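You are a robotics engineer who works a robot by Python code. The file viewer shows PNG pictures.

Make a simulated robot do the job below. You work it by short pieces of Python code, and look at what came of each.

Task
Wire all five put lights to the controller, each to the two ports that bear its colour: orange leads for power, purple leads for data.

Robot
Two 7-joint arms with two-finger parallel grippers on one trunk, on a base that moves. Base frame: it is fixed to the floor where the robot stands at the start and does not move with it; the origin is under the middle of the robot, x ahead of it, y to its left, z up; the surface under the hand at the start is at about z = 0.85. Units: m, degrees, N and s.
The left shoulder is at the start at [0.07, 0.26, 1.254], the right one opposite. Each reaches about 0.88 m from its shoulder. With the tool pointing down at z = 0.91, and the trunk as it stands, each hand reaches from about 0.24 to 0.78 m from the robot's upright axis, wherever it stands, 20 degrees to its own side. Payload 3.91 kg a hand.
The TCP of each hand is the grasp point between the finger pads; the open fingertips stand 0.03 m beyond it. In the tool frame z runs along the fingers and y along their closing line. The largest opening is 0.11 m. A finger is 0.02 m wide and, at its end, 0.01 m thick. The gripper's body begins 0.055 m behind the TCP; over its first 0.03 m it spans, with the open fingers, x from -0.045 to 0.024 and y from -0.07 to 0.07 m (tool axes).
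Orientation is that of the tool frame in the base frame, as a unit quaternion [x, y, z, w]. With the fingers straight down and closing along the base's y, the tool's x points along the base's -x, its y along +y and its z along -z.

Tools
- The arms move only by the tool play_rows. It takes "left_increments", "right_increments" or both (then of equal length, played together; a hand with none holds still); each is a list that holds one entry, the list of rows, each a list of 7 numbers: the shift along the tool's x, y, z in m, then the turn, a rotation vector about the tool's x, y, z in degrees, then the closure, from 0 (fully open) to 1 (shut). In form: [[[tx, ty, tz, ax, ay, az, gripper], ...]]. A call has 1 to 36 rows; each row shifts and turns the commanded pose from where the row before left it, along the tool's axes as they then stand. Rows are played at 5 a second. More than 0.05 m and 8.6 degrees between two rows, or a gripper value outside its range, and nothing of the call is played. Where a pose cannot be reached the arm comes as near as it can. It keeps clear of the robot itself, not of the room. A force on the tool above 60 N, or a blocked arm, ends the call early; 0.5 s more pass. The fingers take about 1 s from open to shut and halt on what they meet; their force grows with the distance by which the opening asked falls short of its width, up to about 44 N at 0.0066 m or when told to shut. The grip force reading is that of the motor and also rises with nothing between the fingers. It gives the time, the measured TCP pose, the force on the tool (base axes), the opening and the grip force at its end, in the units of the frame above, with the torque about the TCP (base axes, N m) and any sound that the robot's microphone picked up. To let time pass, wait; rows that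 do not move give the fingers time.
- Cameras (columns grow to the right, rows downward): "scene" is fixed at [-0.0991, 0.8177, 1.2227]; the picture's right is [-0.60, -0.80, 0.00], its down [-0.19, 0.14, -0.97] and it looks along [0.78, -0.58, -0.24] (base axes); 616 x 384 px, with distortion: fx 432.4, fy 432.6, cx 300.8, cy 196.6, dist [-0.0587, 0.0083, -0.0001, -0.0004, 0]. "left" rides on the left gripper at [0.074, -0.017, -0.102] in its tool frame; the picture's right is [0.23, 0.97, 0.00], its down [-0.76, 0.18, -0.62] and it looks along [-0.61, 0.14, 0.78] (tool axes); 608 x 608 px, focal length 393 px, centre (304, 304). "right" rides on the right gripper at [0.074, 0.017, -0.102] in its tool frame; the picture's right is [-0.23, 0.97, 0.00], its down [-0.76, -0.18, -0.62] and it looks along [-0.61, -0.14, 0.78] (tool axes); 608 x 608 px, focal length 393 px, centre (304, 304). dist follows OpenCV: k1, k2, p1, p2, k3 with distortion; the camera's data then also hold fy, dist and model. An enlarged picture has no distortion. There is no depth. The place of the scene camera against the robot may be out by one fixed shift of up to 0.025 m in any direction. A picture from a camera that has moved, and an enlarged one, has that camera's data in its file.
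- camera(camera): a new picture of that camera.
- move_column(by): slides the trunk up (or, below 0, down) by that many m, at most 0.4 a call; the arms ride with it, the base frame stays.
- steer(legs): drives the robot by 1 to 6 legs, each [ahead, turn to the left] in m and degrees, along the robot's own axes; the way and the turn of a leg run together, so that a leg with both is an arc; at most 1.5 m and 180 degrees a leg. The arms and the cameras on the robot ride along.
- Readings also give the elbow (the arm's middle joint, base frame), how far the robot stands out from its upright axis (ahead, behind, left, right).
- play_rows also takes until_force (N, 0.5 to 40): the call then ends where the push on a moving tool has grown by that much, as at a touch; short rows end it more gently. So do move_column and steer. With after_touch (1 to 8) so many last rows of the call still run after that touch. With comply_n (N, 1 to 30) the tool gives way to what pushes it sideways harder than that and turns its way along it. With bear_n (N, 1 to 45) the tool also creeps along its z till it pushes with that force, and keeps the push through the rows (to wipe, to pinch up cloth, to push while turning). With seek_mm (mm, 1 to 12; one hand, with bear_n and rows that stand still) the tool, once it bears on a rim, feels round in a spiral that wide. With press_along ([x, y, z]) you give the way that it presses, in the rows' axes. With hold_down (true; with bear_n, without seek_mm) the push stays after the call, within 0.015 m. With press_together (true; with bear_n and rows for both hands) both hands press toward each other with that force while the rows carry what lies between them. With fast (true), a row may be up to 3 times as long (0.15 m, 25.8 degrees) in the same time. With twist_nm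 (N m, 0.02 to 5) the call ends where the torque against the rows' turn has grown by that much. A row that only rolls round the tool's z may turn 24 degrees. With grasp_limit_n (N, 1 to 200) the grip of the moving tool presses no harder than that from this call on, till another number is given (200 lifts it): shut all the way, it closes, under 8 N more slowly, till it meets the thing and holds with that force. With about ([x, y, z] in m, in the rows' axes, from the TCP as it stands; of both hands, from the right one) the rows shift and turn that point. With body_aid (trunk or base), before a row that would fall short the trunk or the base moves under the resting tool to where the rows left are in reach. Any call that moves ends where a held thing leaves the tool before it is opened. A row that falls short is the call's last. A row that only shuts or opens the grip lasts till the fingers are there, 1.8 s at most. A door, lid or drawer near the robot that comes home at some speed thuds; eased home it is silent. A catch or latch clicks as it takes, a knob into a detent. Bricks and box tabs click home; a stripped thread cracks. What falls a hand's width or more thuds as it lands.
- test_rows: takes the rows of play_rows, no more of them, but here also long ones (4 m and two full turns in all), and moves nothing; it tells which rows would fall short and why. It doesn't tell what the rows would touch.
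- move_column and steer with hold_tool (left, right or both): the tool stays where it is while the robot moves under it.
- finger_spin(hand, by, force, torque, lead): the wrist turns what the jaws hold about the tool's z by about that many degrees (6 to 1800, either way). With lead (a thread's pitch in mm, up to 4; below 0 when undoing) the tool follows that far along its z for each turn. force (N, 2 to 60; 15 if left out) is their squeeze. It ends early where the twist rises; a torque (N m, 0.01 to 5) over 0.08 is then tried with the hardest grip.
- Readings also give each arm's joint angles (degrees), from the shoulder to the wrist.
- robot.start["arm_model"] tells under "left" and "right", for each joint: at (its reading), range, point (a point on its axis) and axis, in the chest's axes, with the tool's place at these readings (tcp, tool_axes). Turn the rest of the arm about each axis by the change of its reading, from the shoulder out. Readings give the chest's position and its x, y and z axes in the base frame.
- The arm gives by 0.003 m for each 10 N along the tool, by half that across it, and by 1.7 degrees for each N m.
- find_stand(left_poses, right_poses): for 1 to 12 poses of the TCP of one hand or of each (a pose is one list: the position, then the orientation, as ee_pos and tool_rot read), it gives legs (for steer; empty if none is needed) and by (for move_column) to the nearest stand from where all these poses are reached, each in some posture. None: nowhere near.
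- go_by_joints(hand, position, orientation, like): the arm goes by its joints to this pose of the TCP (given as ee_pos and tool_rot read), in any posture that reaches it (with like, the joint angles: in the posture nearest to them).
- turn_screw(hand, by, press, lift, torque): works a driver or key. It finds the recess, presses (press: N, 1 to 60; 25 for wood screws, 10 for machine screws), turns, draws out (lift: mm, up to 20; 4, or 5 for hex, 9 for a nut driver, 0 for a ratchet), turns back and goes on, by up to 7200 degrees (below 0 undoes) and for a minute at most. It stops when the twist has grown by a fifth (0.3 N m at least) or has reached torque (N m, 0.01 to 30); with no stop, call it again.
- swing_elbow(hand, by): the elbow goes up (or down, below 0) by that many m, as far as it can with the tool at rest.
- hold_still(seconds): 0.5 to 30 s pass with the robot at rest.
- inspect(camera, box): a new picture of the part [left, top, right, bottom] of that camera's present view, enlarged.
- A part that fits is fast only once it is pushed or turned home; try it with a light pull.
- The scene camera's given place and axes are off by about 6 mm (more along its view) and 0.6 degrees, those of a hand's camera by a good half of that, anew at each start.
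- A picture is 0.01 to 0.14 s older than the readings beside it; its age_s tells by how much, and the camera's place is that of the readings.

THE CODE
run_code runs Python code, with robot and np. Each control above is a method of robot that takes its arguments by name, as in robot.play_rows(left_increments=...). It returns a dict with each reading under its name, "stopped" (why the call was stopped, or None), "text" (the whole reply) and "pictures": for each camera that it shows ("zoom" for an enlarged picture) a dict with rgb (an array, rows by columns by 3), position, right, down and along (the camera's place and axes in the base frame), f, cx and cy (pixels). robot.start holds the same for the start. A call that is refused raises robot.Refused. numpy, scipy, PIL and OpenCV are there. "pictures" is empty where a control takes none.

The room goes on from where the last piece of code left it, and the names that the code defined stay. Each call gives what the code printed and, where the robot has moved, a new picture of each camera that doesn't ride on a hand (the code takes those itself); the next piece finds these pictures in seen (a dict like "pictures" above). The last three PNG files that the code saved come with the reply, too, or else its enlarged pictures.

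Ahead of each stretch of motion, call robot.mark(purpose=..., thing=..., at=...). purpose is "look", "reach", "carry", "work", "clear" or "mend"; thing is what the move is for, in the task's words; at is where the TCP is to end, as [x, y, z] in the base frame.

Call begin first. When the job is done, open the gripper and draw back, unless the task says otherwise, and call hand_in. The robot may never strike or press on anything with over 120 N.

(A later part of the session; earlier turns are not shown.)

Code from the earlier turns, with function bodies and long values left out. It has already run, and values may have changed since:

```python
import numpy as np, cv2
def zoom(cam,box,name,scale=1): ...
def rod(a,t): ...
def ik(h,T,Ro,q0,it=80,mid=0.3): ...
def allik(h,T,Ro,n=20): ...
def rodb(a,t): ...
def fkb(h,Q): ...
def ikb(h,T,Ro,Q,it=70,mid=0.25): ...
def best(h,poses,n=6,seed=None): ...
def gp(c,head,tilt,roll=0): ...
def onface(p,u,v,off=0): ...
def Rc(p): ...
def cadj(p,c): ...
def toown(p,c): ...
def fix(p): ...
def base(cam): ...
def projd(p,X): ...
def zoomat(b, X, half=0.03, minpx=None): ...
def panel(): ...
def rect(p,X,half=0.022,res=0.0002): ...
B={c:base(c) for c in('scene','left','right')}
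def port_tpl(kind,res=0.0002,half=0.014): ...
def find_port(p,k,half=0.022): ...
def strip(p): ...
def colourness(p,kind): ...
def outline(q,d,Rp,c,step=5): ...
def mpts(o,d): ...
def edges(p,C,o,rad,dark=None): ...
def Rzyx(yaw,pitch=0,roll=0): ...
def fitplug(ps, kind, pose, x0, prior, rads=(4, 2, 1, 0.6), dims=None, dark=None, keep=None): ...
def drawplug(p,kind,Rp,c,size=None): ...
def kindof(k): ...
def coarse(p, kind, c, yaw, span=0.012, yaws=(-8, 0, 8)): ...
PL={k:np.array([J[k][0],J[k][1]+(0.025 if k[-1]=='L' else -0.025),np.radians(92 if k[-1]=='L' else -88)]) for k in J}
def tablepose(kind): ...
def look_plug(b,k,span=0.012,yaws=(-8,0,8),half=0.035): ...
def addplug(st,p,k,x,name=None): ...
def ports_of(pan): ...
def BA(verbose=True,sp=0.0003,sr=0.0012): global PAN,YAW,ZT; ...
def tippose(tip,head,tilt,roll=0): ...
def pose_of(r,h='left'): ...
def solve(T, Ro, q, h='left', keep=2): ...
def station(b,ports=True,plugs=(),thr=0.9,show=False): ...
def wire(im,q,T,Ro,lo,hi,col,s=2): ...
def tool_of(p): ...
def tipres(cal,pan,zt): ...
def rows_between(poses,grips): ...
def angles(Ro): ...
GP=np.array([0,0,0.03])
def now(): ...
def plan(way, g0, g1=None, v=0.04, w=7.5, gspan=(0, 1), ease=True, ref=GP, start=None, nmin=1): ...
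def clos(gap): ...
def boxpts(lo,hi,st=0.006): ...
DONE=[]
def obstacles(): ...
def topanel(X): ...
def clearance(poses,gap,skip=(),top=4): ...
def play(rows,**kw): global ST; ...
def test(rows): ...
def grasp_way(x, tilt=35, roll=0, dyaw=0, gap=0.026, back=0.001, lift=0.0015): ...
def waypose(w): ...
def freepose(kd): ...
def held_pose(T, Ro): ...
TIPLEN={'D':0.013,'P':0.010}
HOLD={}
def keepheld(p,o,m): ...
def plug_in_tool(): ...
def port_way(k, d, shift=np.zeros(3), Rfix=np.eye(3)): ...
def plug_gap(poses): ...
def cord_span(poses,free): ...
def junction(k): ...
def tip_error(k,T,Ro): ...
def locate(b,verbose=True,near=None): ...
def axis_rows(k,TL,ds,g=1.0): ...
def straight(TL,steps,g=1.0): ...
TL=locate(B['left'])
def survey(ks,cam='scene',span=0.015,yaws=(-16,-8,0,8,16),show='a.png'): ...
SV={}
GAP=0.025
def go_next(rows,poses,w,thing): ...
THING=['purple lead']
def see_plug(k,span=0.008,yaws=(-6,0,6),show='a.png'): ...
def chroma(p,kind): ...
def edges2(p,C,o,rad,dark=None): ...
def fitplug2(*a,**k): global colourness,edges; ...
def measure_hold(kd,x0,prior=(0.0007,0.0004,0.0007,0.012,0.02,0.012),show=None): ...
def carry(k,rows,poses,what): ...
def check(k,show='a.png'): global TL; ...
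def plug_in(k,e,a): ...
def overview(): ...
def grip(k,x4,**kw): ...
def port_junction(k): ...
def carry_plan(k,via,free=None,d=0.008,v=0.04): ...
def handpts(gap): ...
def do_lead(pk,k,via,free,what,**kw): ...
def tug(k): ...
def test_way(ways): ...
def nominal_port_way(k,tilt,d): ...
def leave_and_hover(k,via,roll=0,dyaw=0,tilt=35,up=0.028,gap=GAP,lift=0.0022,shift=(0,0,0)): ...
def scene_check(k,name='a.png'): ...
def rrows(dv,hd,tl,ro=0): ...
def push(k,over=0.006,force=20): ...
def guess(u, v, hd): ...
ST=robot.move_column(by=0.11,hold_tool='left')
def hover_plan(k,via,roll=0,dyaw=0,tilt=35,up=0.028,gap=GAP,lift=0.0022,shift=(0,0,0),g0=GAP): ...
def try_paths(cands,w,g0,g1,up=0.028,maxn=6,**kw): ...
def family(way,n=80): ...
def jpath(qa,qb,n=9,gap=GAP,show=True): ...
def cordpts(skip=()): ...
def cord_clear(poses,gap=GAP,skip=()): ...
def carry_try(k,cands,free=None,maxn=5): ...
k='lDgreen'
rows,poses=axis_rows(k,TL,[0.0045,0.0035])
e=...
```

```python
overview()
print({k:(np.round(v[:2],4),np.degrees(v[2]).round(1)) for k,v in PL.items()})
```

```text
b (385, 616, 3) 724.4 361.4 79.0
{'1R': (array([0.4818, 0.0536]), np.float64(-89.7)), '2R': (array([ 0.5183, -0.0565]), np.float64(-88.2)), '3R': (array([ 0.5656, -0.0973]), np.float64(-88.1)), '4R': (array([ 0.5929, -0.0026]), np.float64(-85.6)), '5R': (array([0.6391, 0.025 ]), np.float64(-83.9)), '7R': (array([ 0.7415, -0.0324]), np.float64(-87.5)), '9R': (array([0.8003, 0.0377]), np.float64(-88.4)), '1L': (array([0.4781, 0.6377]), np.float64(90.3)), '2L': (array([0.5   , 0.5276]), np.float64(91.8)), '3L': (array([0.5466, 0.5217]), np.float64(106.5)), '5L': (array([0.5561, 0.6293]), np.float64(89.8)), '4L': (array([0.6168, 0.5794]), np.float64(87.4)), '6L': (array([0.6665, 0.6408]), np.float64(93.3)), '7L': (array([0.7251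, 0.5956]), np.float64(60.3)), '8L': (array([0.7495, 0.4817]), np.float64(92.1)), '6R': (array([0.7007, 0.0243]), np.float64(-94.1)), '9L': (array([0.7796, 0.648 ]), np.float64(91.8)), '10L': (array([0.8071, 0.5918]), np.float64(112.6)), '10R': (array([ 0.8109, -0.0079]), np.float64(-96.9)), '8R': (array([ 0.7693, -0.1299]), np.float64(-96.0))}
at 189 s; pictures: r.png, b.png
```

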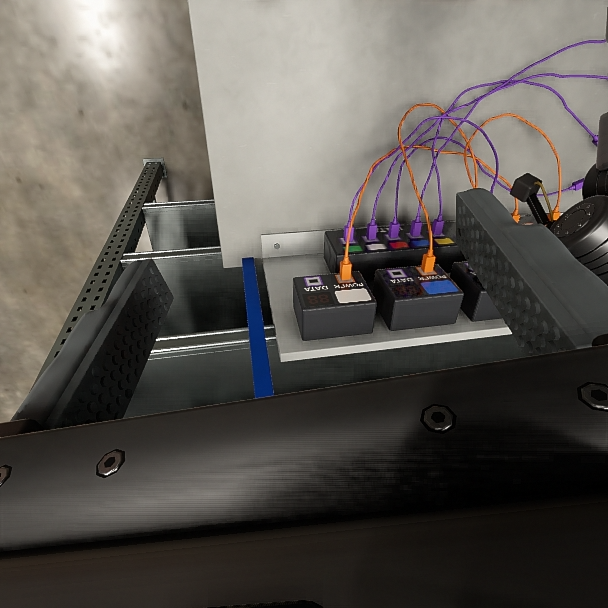

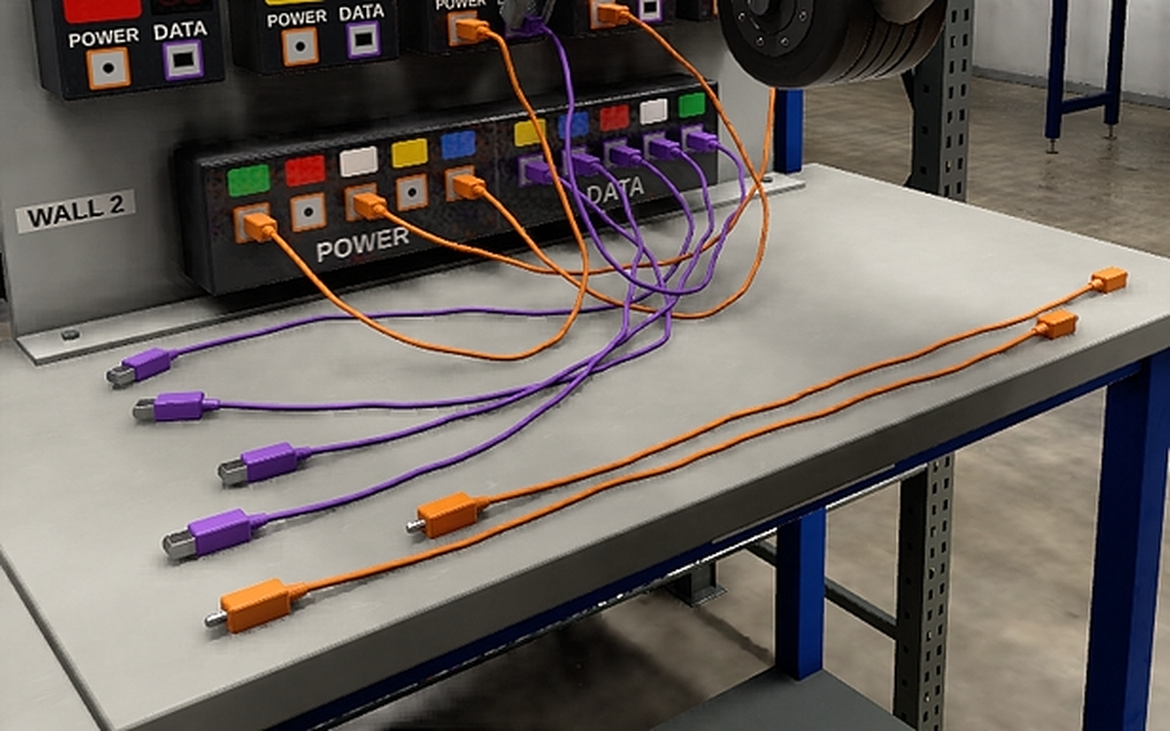

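```python
B['scene']=base('scene')
survey(['5L','4L','7L','10L','2L','1L'],show='a.png')
zoom('scene',[235,185,335,275],'b',1.8);zoom('right',[330,30,608,240],'c',1.8)
```

```text
5L [0.5557 0.6281] 89.0 moved [-0.4 -1.2] 0.86 0.049
4L [0.6169 0.5793] 87.3 moved [ 0.  -0.1] 0.81 0.093
7L [0.7253 0.5956] 60.3 moved [ 0.2 -0. ] 1.0 0.099
10L [0.8073 0.5918] 112.5 moved [0.2 0. ] 0.8 0.055
2L [0.5006 0.5272] 91.6 moved [ 0.6 -0.4] 0.89 0.173
1L [0.4785 0.6376] 90.7 moved [ 0.4 -0.2] 0.92 0.107
b (385, 616, 3) 1844.4 375.5 49.5
c (608, 608, 3) 859.4 -56.9 664.9
at 189 s; pictures: b.png, c.png
```

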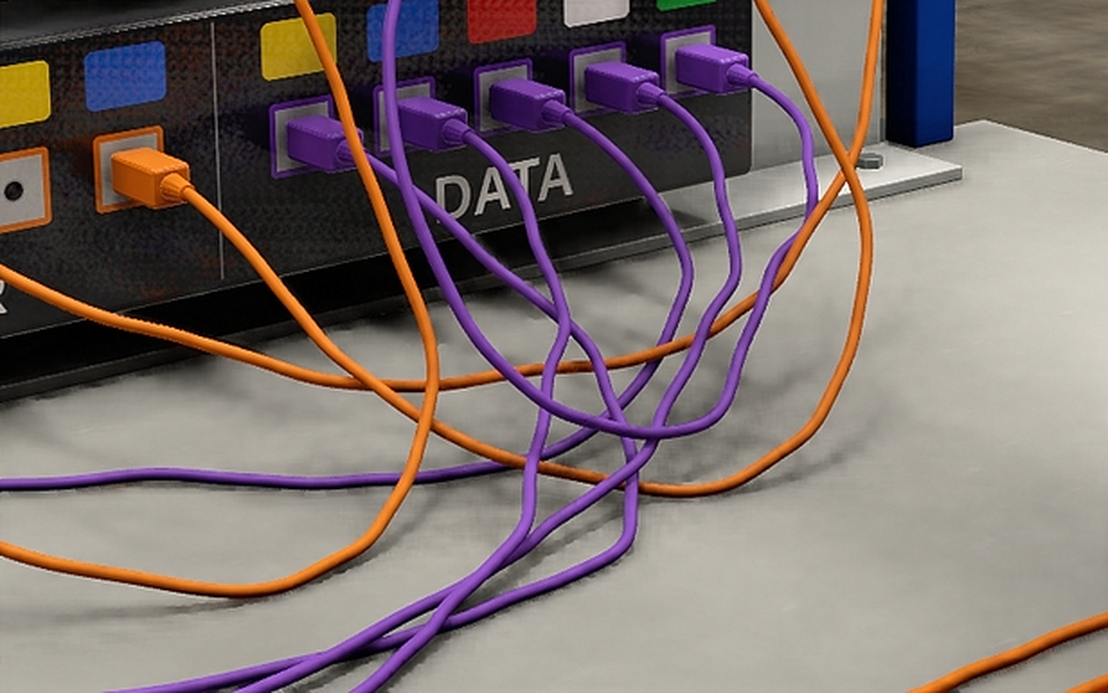

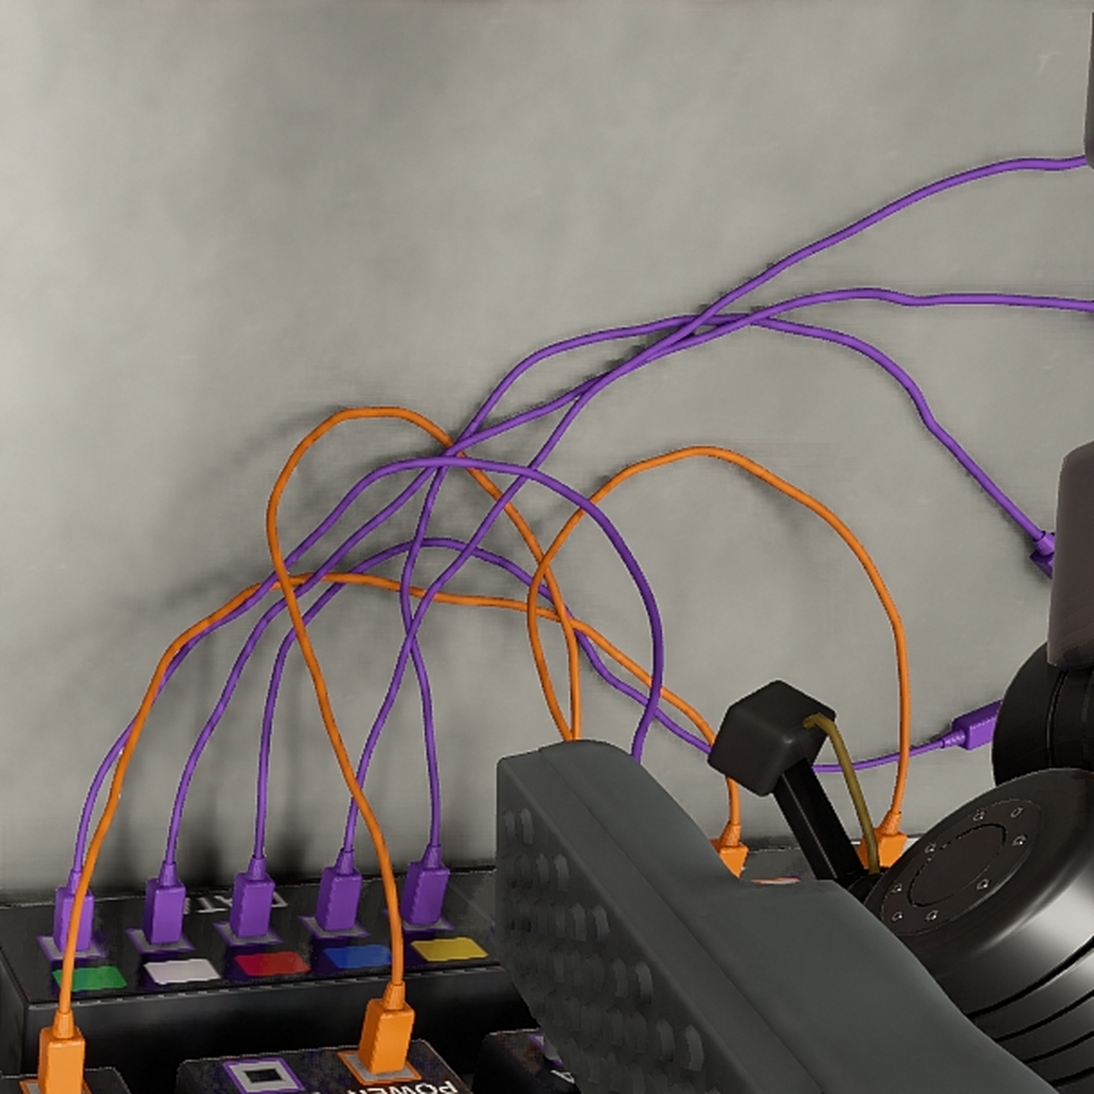

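```python
for k_ in ['5L','4L','7L','10L','2L','1L']: PL[k_]=SV[k_].copy()
for via in ([[0.735,0.32,1.075,10,35,0],[0.61,0.50,0.99,50,35,0]],
            [[0.735,0.32,1.075,10,35,0],[0.60,0.54,0.96,55,35,0]],
            [[0.72,0.35,1.07,15,35,0],[0.60,0.54,0.96,60,40,0]]):
    rows,poses,w=leave_and_hover('5L',via)
    r2_,_=plan([w],clos(GAP),start=poses[-1]);print('  ',test(rows+r2_),cord_clear(poses[3:]))
print(w)
```

```text
17 [('finger', 'lDgreen', 51.6, 0), ('finger', 'lPgreen', 53.7, 0), ('shank', 'lDgreen', 81.7, 0), ('shank', 'lPgreen', 83.6, 0)] every row is in reach
   every row is in reach (41, 0)
17 [('finger', 'lDgreen', 54.1, 0), ('finger', 'lPgreen', 56.3, 0), ('shank', 'lDgreen', 83.7, 0), ('shank', 'lPgreen', 85.8, 0)] every row is in reach
   every row is in reach (43, 0)
17 [('finger', 'lDgreen', 48.2, 0), ('finger', 'lPgreen', 50.4, 0), ('shank', 'lDgreen', 78.1, 0), ('shank', 'lPgreen', 80.1, 0)] every row is in reach
   every row is in reach (40, 0)
[ 0.5557  0.6303  0.8562 89.0091 35.      0.    ]
at 189 s; pictures: scene
```

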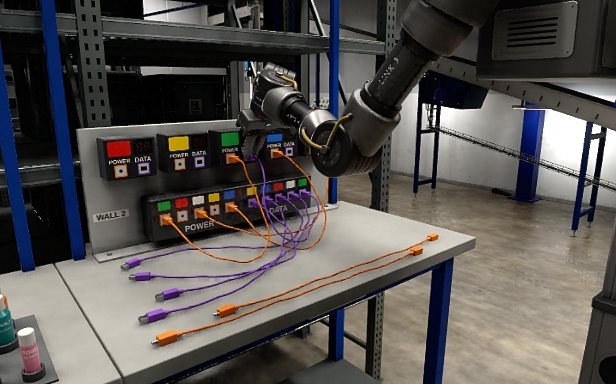

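```python
rows,poses,w=leave_and_hover('5L',[[0.735,0.32,1.075,10,35,0],[0.61,0.50,0.99,50,35,0]])
go_next(rows,poses,w,'purple data lead of the blue light')
x4,inf=see_plug('5L')
```

```text
17 [('finger', 'lDgreen', 51.6, 0), ('finger', 'lPgreen', 53.7, 0), ('shank', 'lDgreen', 81.7, 0), ('shank', 'lPgreen', 83.6, 0)] every row is in reach
t 194.0 stop None tip [0.5518 0.6306 0.8843] [89.2 34.9  0.4] F [0.1, 0.5, 0.1] gap 0.0247 0.0 q [ -2.  36.   6.  89. -25. -87. 109.] ee-cam [-0.5  0.3 -1.7]
  | left joints allow a turn about the tool's z of: [360.0, -260.0]
5L [0.5545 0.6303] 88.8 dz -0.6 off [-1.2  2.2] 0.79 0.031
at 194 s; pictures: scene, a.png
```

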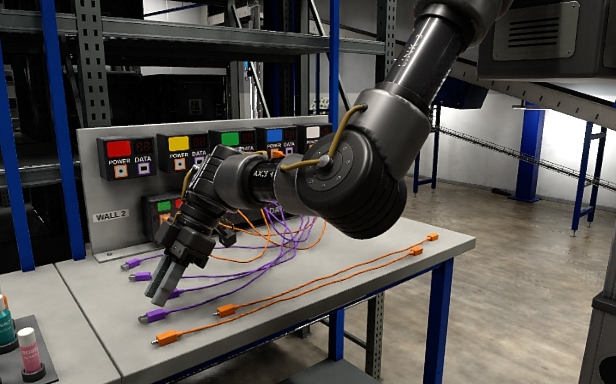

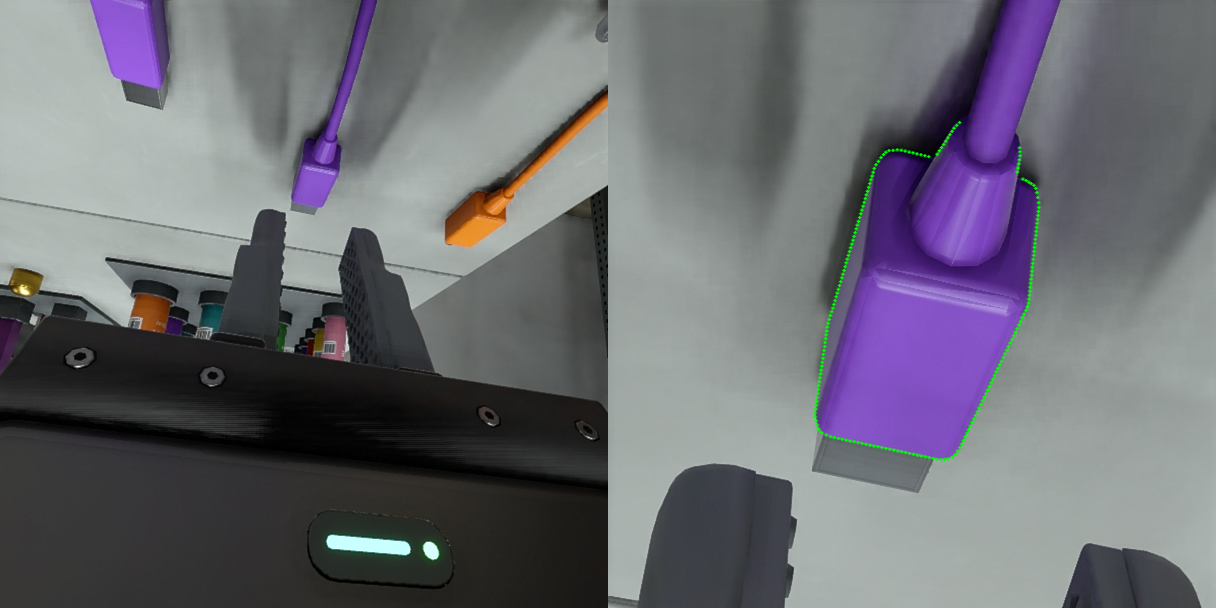

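```python
grip('5L',x4)
cands=[[[0.555,0.60,0.895,85,35,0],[x1,y1,1.0,h1,35,0],[x2,y2,1.06,h2,35,0]] for x1,y1,h1 in [(0.57,0.42,45),(0.55,0.40,35),(0.6,0.42,45)] for x2,y2,h2 in [(0.68,0.16,3),(0.70,0.17,5)]]
good=carry_try('lDblue',cands,'cDblue')
```

```text
t 195.8 stop None tip [0.5547 0.6314 0.8555] [88.8 35.  -0.1] F [0.2, -0.5, 0.7] gap 0.0136 43.8 q [ -1.  39.  -2.  84. -24. -81. 115.] ee-cam [ 0.1 -1.3 -0.7]
  | left joints allow a turn about the tool's z of: [360.0, -260.0]
elbow [0.257, 0.4965, 1.1163]
expect [ 2.8309  0.2    30.1602]
hold [ 1.75  0.24 30.57] [0.29 0.23 0.1 ] 0.61 0.057 [0.31 0.13 0.59]
6 of 6 every row is in reach
(19, [[0.555, 0.6, 0.895, 85, 35, 0], [0.6, 0.42, 1.0, 45, 35, 0], [0.7, 0.17, 1.06, 5, 35, 0]], (42, 14), 0.482, [('finger', 'lPblue', 24.1, 17)])
(20, [[0.555, 0.6, 0.895, 85, 35, 0], [0.57, 0.42, 1.0, 45, 35, 0], [0.68, 0.16, 1.06, 3, 35, 0]], (44, 15), 0.482, [('finger', 'lPblue', 24.1, 18)])
(20, [[0.555, 0.6, 0.895, 85, 35, 0], [0.57, 0.42, 1.0, 45, 35, 0], [0.7, 0.17, 1.06, 5, 35, 0]], (41, 15), 0.482, [('finger', 'lPblue', 24.1, 18)])
(20, [[0.555, 0.6, 0.895, 85, 35, 0], [0.6, 0.42, 1.0, 45, 35, 0], [0.68, 0.16, 1.06, 3, 35, 0]], (44, 15), 0.482, [('finger', 'lPblue', 24.1, 18)])
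(21, [[0.555, 0.6, 0.895, 85, 35, 0], [0.55, 0.4, 1.0, 35, 35, 0], [0.68, 0.16, 1.06, 3, 35, 0]], (44, 16), 0.482, [('finger', 'lPblue', 24.1, 19)])
at 196 s; pictures: scene, a.png
```

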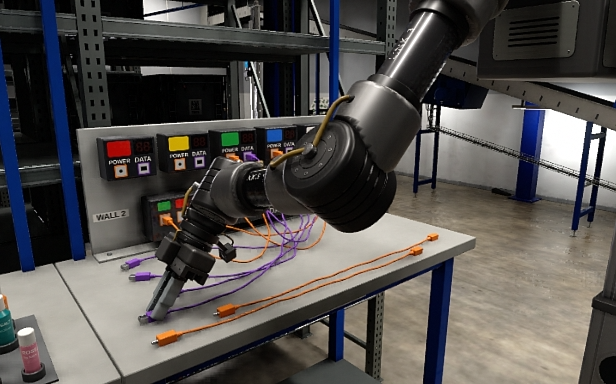

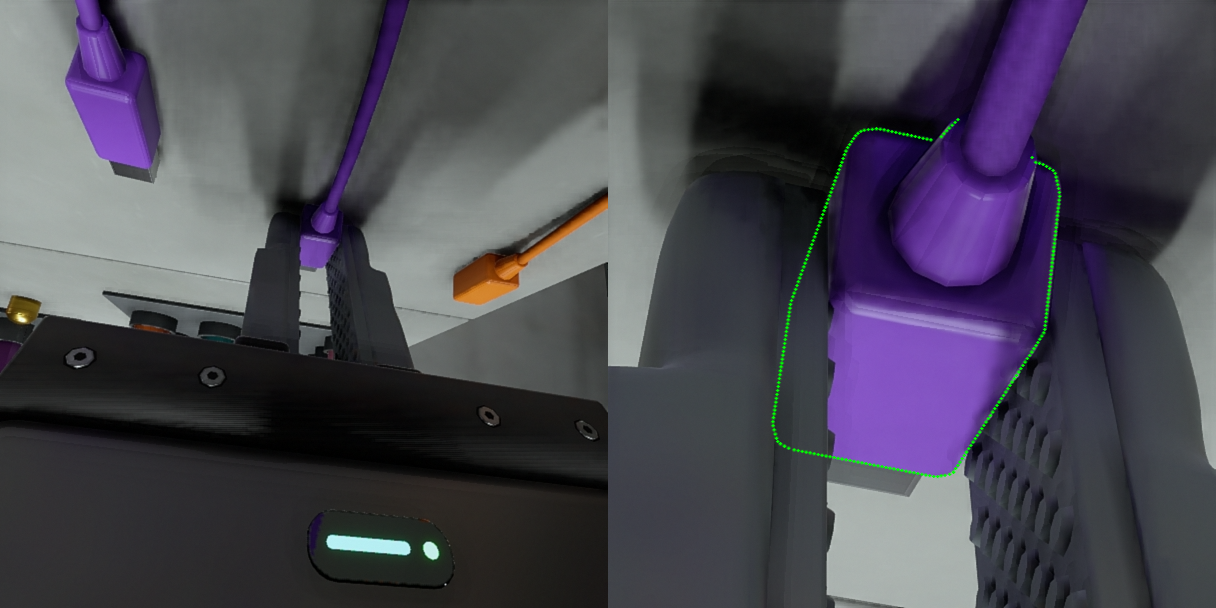

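```python
via=[[0.555, 0.6, 0.895, 85, 35, 0], [0.57, 0.42, 1.0, 45, 35, 0], [0.68, 0.16, 1.06, 3, 35, 0]]
rows,poses=carry_plan('lDblue',via,'cDblue')
e,a=carry('lDblue',rows,poses,'purple data lead of the blue light')
overview()
```

```text
20 [('finger', 'lPblue', 24.1, 20), ('finger', 'light3', 24.6, 20), ('shank', 'lPblue', 29.4, 20), ('shank', 'light3', 41.9, 20)] tip gap 8.0 span 0.482 every row is in reach
t 200.3 stop None tip [0.8387 0.1275 1.0506] [ 1.4 35.1 -0.2] F [-0.4, 0.7, 0.3] gap 0.0136 44.1 q [ 35.   2. -20.  88. -36. -87.  58.] ee-cam [-0.8 -1.5  0.3]
  | left joints allow a turn about the tool's z of: [350.0, -220.0]
hold [ 1.74  0.36 30.83] [ 0.48 -0.51  0.09] 0.58 0.025 [0.26 0.12 0.5 ]
locate {'cDyellow': (25, 0.09), 'cDblue': (39, 0.04), 'cDred': (22, 0.09), 'cDwhite': (47, 0.04), 'cDgreen': (46, 0.05), 'lDgreen': (48, 0.06), 'lPblue': (24, 0.04), 'lDblue': (17, 0.02), 'lPwhite': (39, 0.02)} dT [ 0.84 -0.12  0.11] dR [ 0.11  0.07 -0.05] band -0.05
tip against port [-7.52  0.7   1.57] [-0.04 -0.56  0.18]
b (385, 616, 3) 724.4 361.4 79.0
at 200 s; pictures: scene, a.png, r.png, b.png
```

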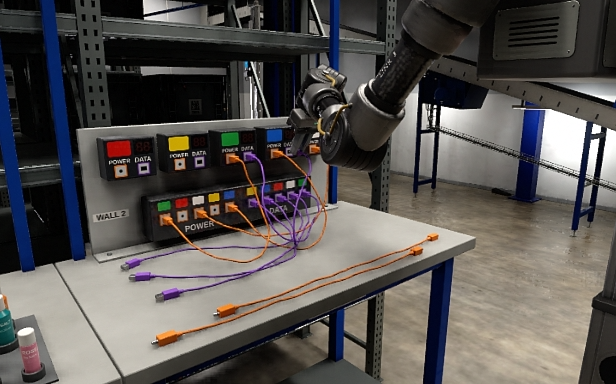

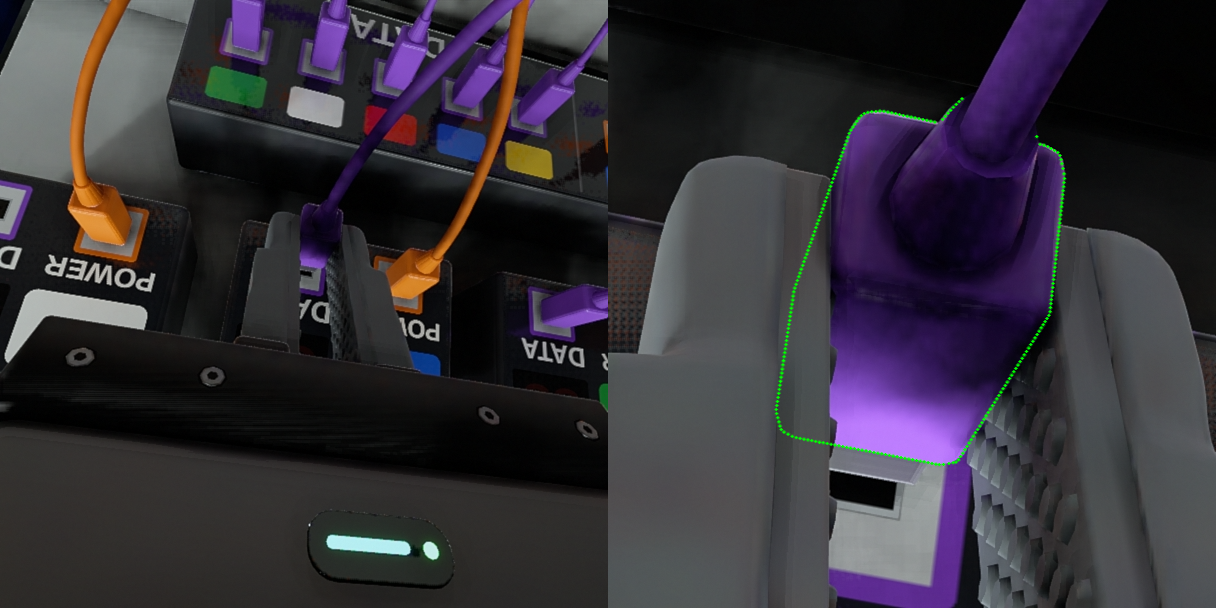

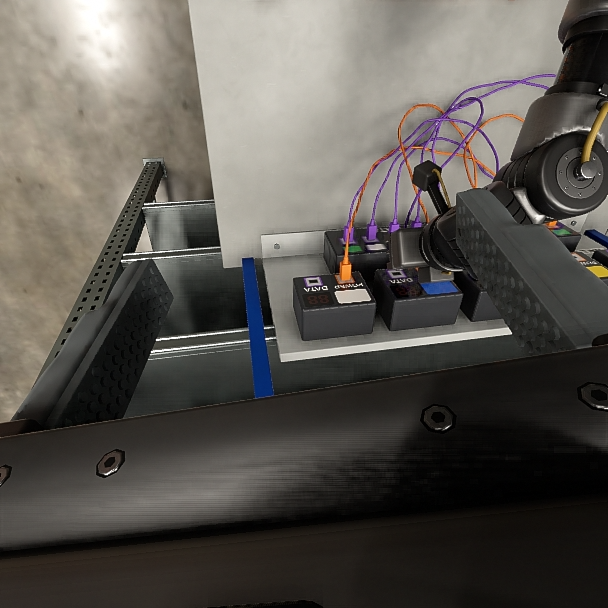

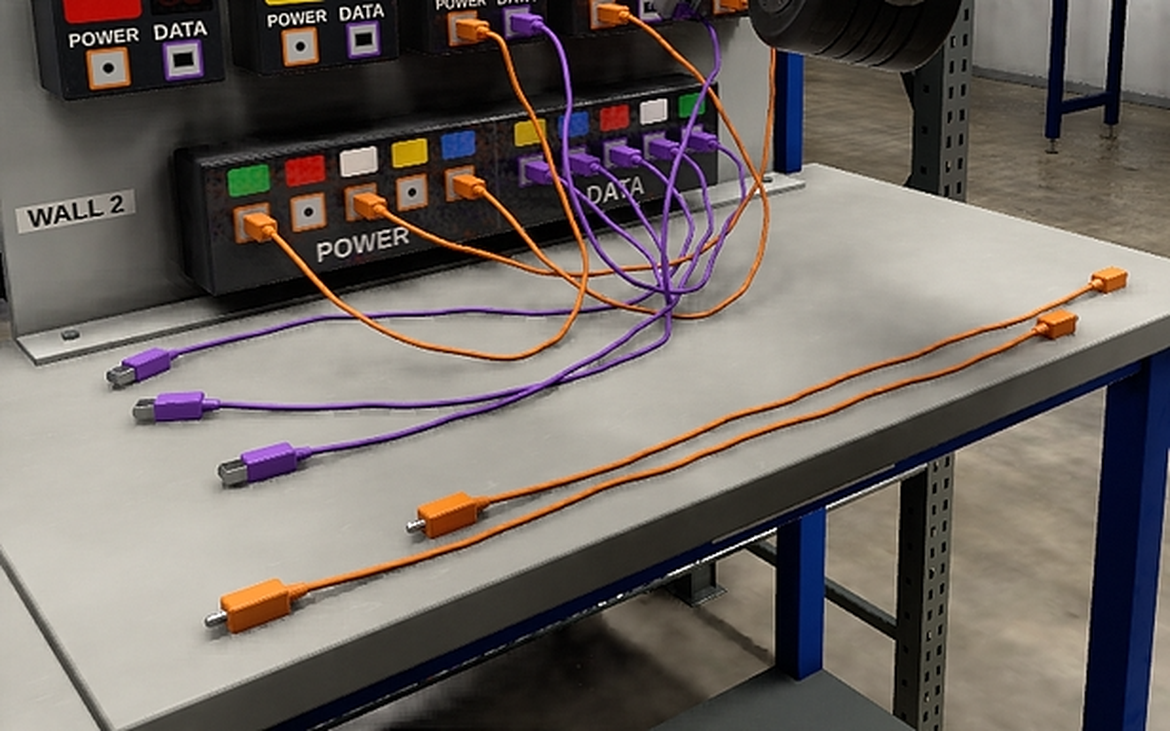

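```python
ok=plug_in('lDblue',e,a);print(ok,DONE)
for via in ([[0.72,0.20,1.075,5,35,0],[0.64,0.45,0.99,50,35,0]],):
    rows,poses,w=leave_and_hover('4L',via)
    r2_,_=plan([w],clos(GAP),start=poses[-1]);print('  ',test(rows+r2_),cord_clear(poses[3:]))
```

```text
t 203.1 stop None tip [0.8603 0.1264 1.0497] [ 1.2 34.  -0.3] F [-8.0, 1.4, 0.2] gap 0.0136 43.8 q [ 39.   2. -21.  81. -35. -84.  57.] ee-cam [-0.3 -0.1 -0.2]
  | left joints allow a turn about the tool's z of: [340.0, -210.0]
  | heard: snap
hold [ 1.75  0.37 30.84] [ 0.43 -0.53 -0.1 ] 0.6 0.024 [0.23 0.1  0.45]
locate {'cDyellow': (27, 0.08), 'cDblue': (37, 0.05), 'cDred': (26, 0.12), 'cDwhite': (47, 0.04), 'cDgreen': (25, 0.02), 'lDgreen': (25, 0.02), 'lPblue': (41, 0.02), 'lDblue': (11, 0.02), 'lPwhite': (41, 0.02)} dT [-0.28  0.77 -0.16] dR [0.07 0.01 0.05] band -0.06
tip against port [12.91 -0.13 -0.12] [-0.31  0.48 -0.01]
t 204.0 stop None tip [0.8601 0.1263 1.0491] [ 1.3 34.4 -0.4] F [1.0, 2.4, 0.4] gap 0.0136 43.9 q [ 38.   3. -21.  82. -35. -84.  57.] ee-cam [-0.7  0.1 -0.4]
  | left joints allow a turn about the tool's z of: [340.0, -210.0]
hold [ 1.65  0.41 31.05] [ 0.44 -0.66  0.05] 0.61 0.031 [0.25 0.11 0.48]
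locate {'cDyellow': (26, 0.07), 'cDblue': (34, 0.06), 'cDred': (28, 0.12), 'cDwhite': (48, 0.04), 'cDgreen': (25, 0.02), 'lDgreen': (26, 0.02), 'lPblue': (42, 0.02), 'lDblue': (11, 0.01), 'lPwhite': (40, 0.03)} dT [0.   0.91 0.23] dR [ 0.09 -0.01  0.01] band -0.05
tip against port [13.17 -0.1  -0.15] [-0.25 -0.1   0.04]
pull 1.1 N; depth 12.9 -> 13.2 holds
True ['cDred', 'cPblue', 'cPwhite', 'cPgreen', 'lPgreen', 'cDyellow', 'cDwhite', 'cDblue', 'cDgreen', 'lPwhite', 'lPblue', 'lDgreen', 'lDblue']
18 [('finger', 'lDblue', 57.3, 0), ('finger', 'lPblue', 57.7, 0), ('shank', 'lDblue', 86.6, 0), ('shank', 'lPblue', 87.0, 0)] every row is in reach
   every row is in reach (44, 0)
at 204 s; pictures: scene, a.png
```

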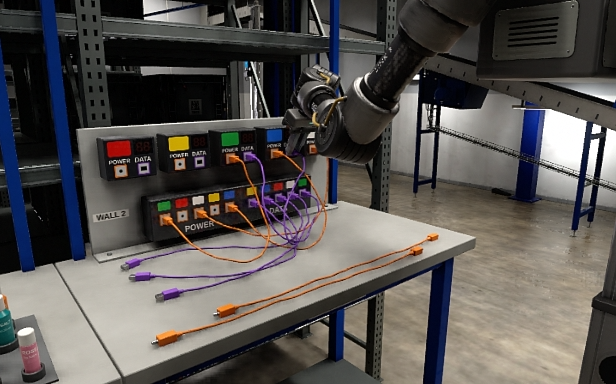

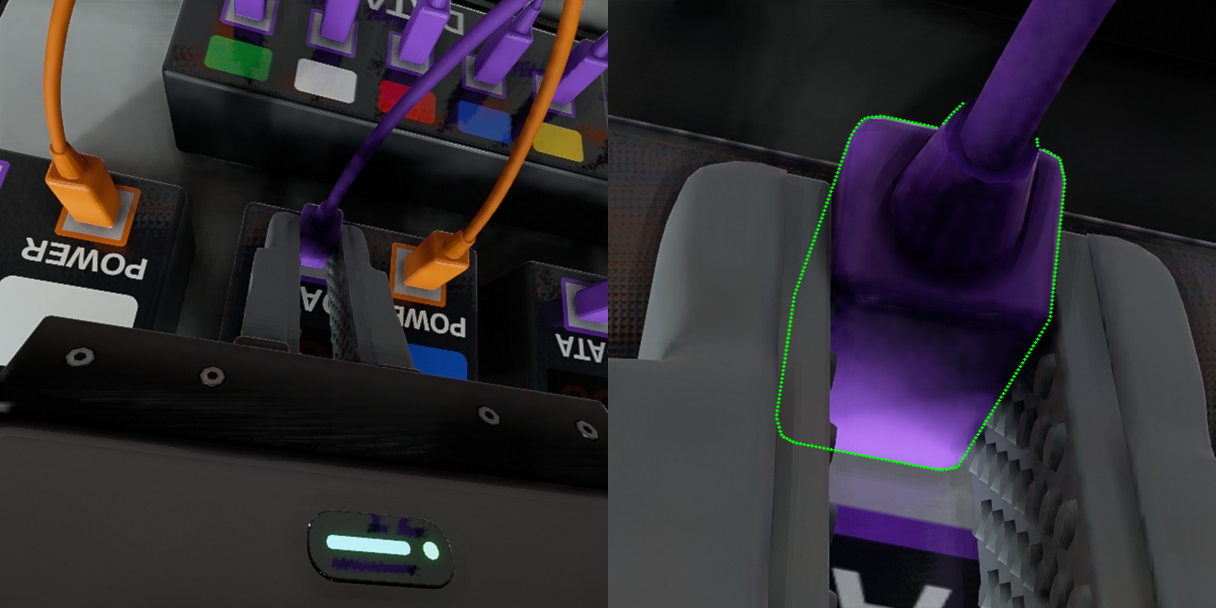

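```python
go_next(rows,poses,w,'purple data lead of the white light')
x4,inf=see_plug('4L')
```

```text
t 208.7 stop None tip [0.6182 0.5815 0.887 ] [87.4 35.3 -0.1] F [0.5, 0.1, -0.6] gap 0.0248 0.0 q [  9.  35.  -7.  84. -24. -90. 114.] ee-cam [0.6 0.3 0.1]
  | left joints allow a turn about the tool's z of: [360.0, -260.0]
4L [0.6154 0.5804] 87.1 dz 1.5 off [-1.5  1.1] 0.97 0.023
at 209 s; pictures: scene, a.png
```

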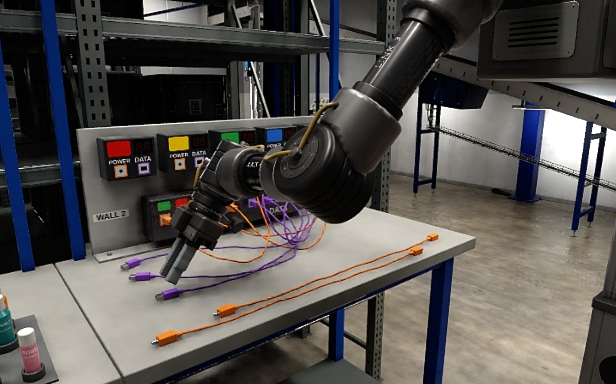

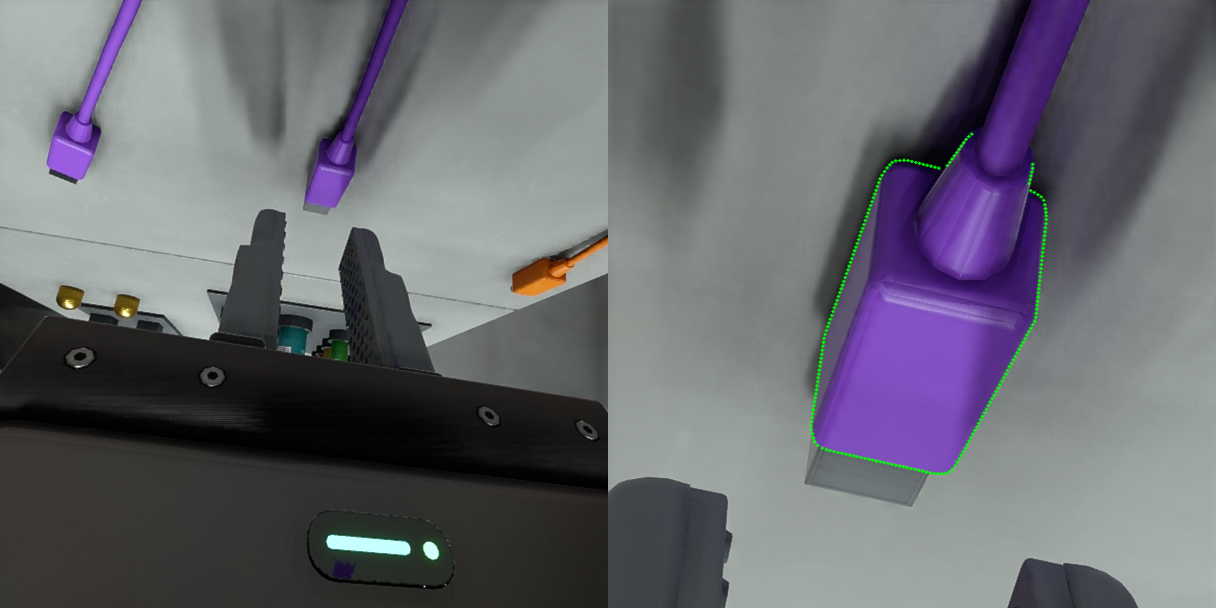

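```python
grip('4L',x4)
cands=[[[0.61,0.55,0.895,84,35,0],[x1,y1,z1,h1,35,0],[x2,y2,1.04,h2,35,0],[0.73,0.0,1.056,2,35,0]] for x1,y1,z1,h1 in [(0.54,0.35,0.98,45),(0.54,0.35,0.98,30),(0.57,0.35,0.99,40)] for x2,y2,h2 in [(0.58,0.09,8),(0.62,0.09,5)]]
good=carry_try('lDwhite',cands,'cDwhite')
```

```text
t 210.6 stop None tip [0.6153 0.5833 0.8578] [86.8 35.   0.1] F [-0.4, 0.0, 0.6] gap 0.0138 43.8 q [  9.  36. -12.  80. -22. -84. 116.] ee-cam [ 0.1  0.8 -1.6]
  | left joints allow a turn about the tool's z of: [360.0, -250.0]
elbow [0.3112, 0.4807, 1.1137]
expect [ 2.8309  0.2    30.1602]
hold [ 3.14  0.44 31.5 ] [ 0.16 -1.25 -0.02] 0.64 0.033 [0.32 0.14 0.63]
6 of 6 every row is in reach
(23, [[0.61, 0.55, 0.895, 84, 35, 0], [0.54, 0.35, 0.98, 45, 35, 0], [0.58, 0.09, 1.04, 8, 35, 0], [0.73, 0.0, 1.056, 2, 35, 0]], (46, 18), 0.486, [('finger', 'light4', 23.8, 21)])
(23, [[0.61, 0.55, 0.895, 84, 35, 0], [0.54, 0.35, 0.98, 45, 35, 0], [0.62, 0.09, 1.04, 5, 35, 0], [0.73, 0.0, 1.056, 2, 35, 0]], (45, 18), 0.486, [('finger', 'light4', 23.8, 21)])
(23, [[0.61, 0.55, 0.895, 84, 35, 0], [0.57, 0.35, 0.99, 40, 35, 0], [0.58, 0.09, 1.04, 8, 35, 0], [0.73, 0.0, 1.056, 2, 35, 0]], (46, 18), 0.486, [('finger', 'light4', 23.8, 21)])
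(23, [[0.61, 0.55, 0.895, 84, 35, 0], [0.57, 0.35, 0.99, 40, 35, 0], [0.62, 0.09, 1.04, 5, 35, 0], [0.73, 0.0, 1.056, 2, 35, 0]], (45, 18), 0.486, [('finger', 'light4', 23.8, 21)])
(24, [[0.61, 0.55, 0.895, 84, 35, 0], [0.54, 0.35, 0.98, 30, 35, 0], [0.62, 0.09, 1.04, 5, 35, 0], [0.73, 0.0, 1.056, 2, 35, 0]], (46, 19), 0.486, [('finger', 'light4', 23.8, 22)])
at 211 s; pictures: scene, a.png
```

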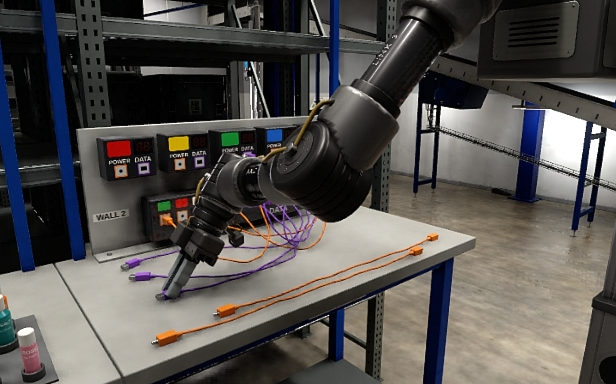

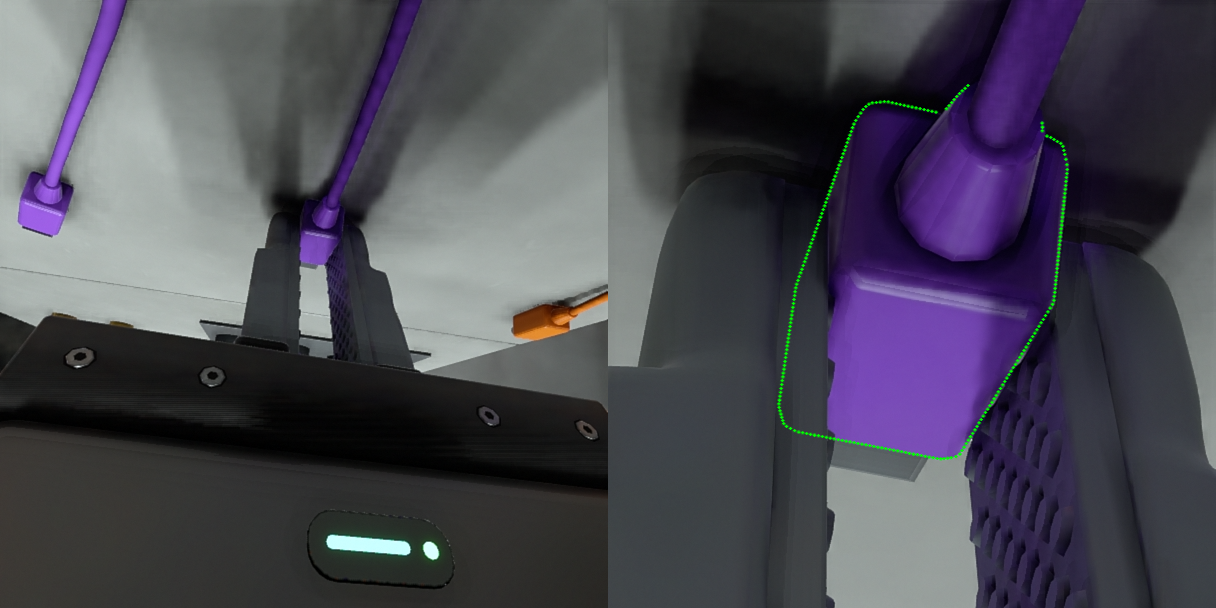

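```python
via=good[0][1]
rows,poses=carry_plan('lDwhite',via,'cDwhite')
e,a=carry('lDwhite',rows,poses,'purple data lead of the white light')
overview()
```

```text
23 [('finger', 'light4', 23.8, 23), ('finger', 'lPwhite', 24.3, 23), ('shank', 'lPwhite', 30.4, 23), ('shank', 'light4', 40.5, 23)] tip gap 8.0 span 0.486 every row is in reach
t 215.6 stop None tip [ 0.8422 -0.0094  1.0497] [ 1.5 33.7  0. ] F [0.0, -0.8, -0.6] gap 0.0138 43.6 q [ 46.  -6. -40.  72. -31. -85.  72.] ee-cam [-1.7 -0.4 -2.5]
  | left joints allow a turn about the tool's z of: [360.0, -170.0]
hold [ 3.17  0.47 31.46] [ 0.27 -1.12  0.05] 0.63 0.037 [0.24 0.11 0.46]
locate {'cDwhite': (31, 0.03), 'cDgreen': (39, 0.04), 'lDblue': (48, 0.03), 'lPwhite': (26, 0.04), 'lDwhite': (14, 0.02)} dT [ 0.82 -0.27  1.92] dR [ 0.05 -0.02 -0.01] band -0.04
tip against port [-9.02 -1.23  0.85] [0.11 0.2  0.06]
b (385, 616, 3) 724.4 361.4 79.0
at 216 s; pictures: scene, a.png, r.png, b.png
```

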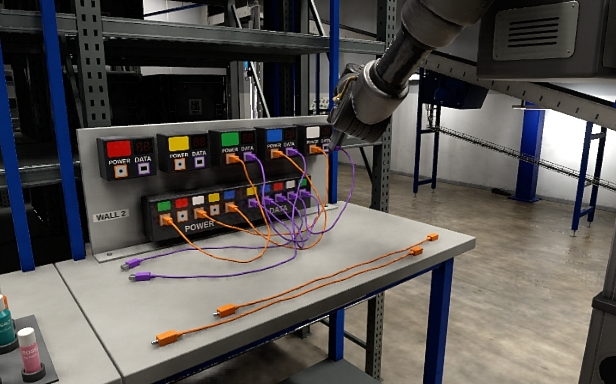

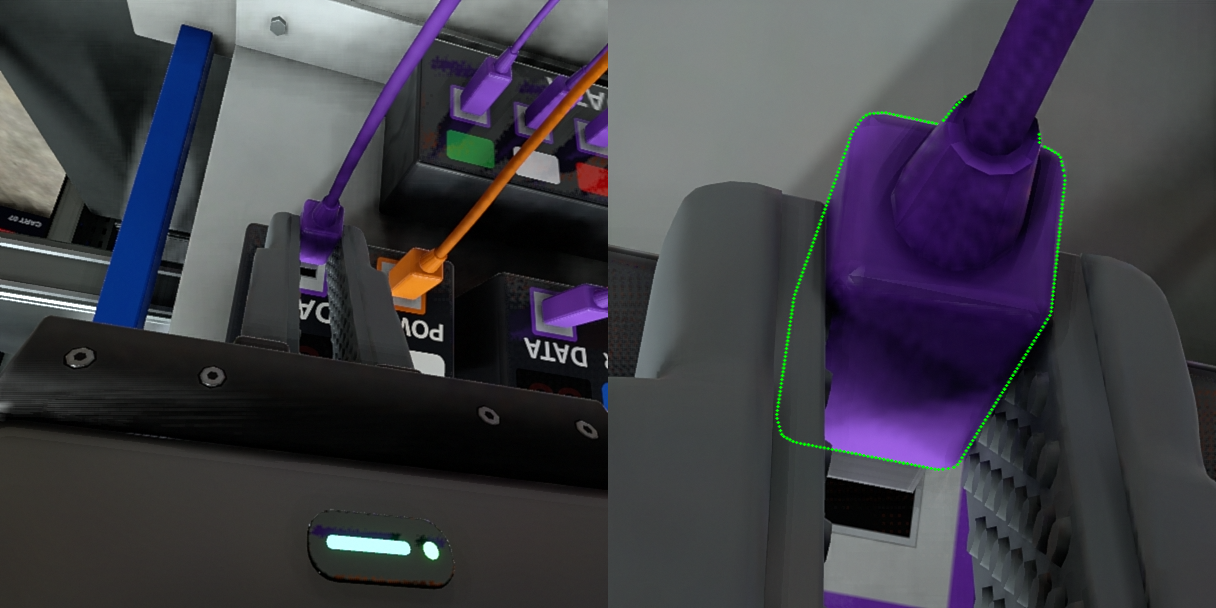

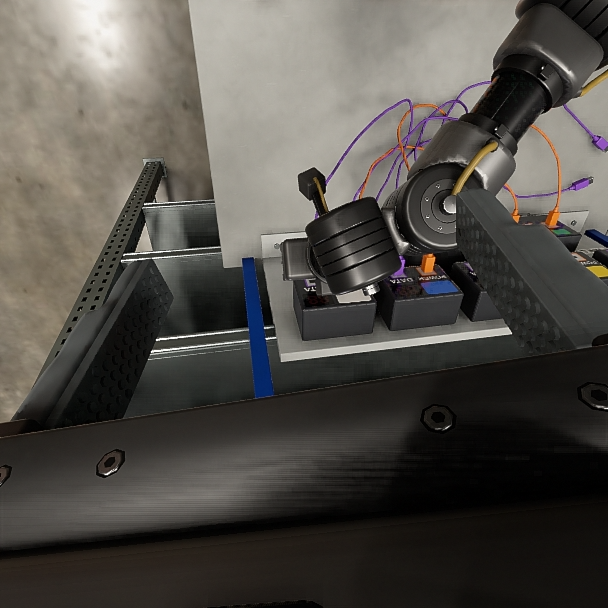

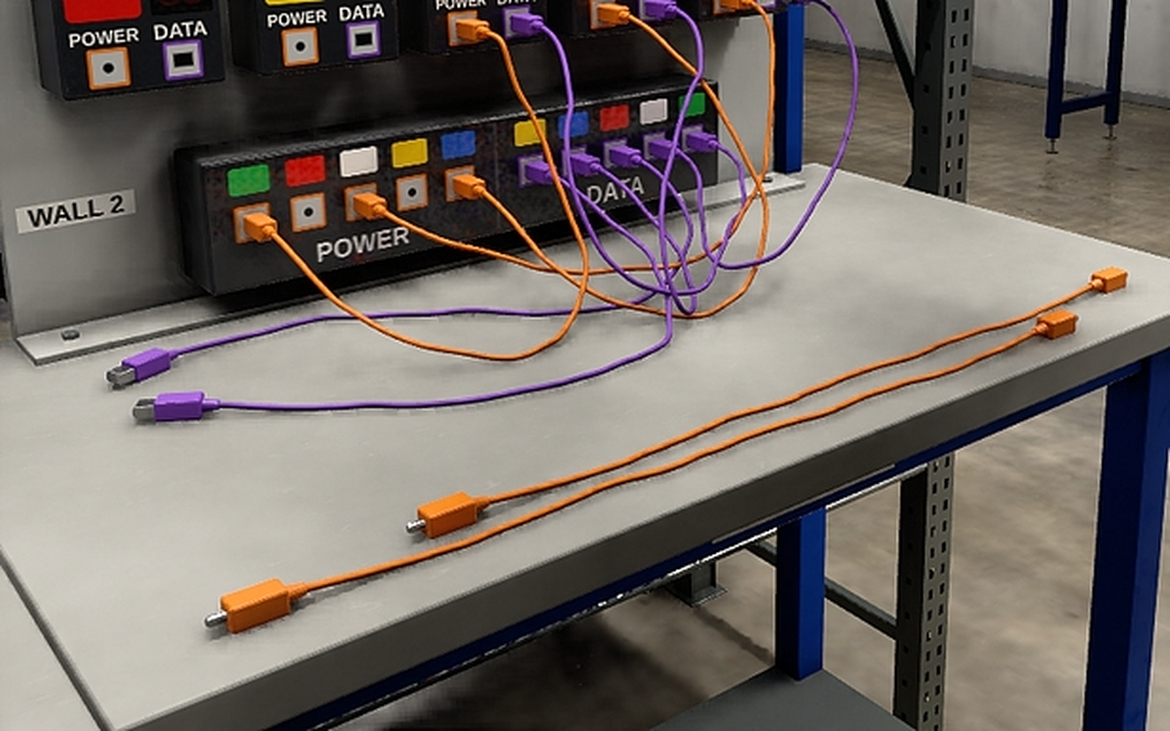

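```python
ok=plug_in('lDwhite',e,a);print(ok,DONE)
```

```text
t 218.4 stop None tip [ 0.8654 -0.0075  1.0499] [ 1.3 33.3 -0.1] F [-12.8, -1.2, -2.1] gap 0.0138 44.1 q [ 50.  -7. -39.  64. -30. -80.  70.] ee-cam [-0.5 -0.2 -1. ]
  | left joints allow a turn about the tool's z of: [350.0, -140.0]
  | heard: snap
hold [ 3.24  0.46 31.33] [ 0.21 -1.01  0.09] 0.64 0.042 [0.23 0.11 0.46]
locate {'cDwhite': (29, 0.04), 'cDgreen': (38, 0.04), 'lDblue': (25, 0.04), 'lPwhite': (40, 0.02), 'lDwhite': (12, 0.04)} dT [0.39 0.23 0.72] dR [ 0.08  0.06 -0.  ] band -0.04
tip against port [13.73  0.34 -0.38] [ 0.11  0.71 -0.15]
t 219.3 stop None tip [ 0.8661 -0.0078  1.05  ] [ 1.3 34.  -0.2] F [2.1, -3.0, -1.5] gap 0.0138 44.2 q [ 49.  -6. -40.  66. -30. -80.  70.] ee-cam [ 0.3  0.2 -1. ]
  | left joints allow a turn about the tool's z of: [350.0, -150.0]
hold [ 3.25  0.45 31.32] [ 0.22 -1.    0.18] 0.63 0.036 [0.23 0.11 0.46]
locate {'cDwhite': (28, 0.04), 'cDgreen': (39, 0.04), 'lDblue': (25, 0.04), 'lPwhite': (41, 0.03), 'lDwhite': (12, 0.05)} dT [-0.27  0.55  0.27] dR [-0.01  0.04  0.01] band -0.04
tip against port [13.74  0.38 -0.34] [-0.08  0.   -0.15]
pull 2.0 N; depth 13.7 -> 13.7 holds
True ['cDred', 'cPblue', 'cPwhite', 'cPgreen', 'lPgreen', 'cDyellow', 'cDwhite', 'cDblue', 'cDgreen', 'lPwhite', 'lPblue', 'lDgreen', 'lDblue', 'lDwhite']
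at 219 s; pictures: scene, a.png
```

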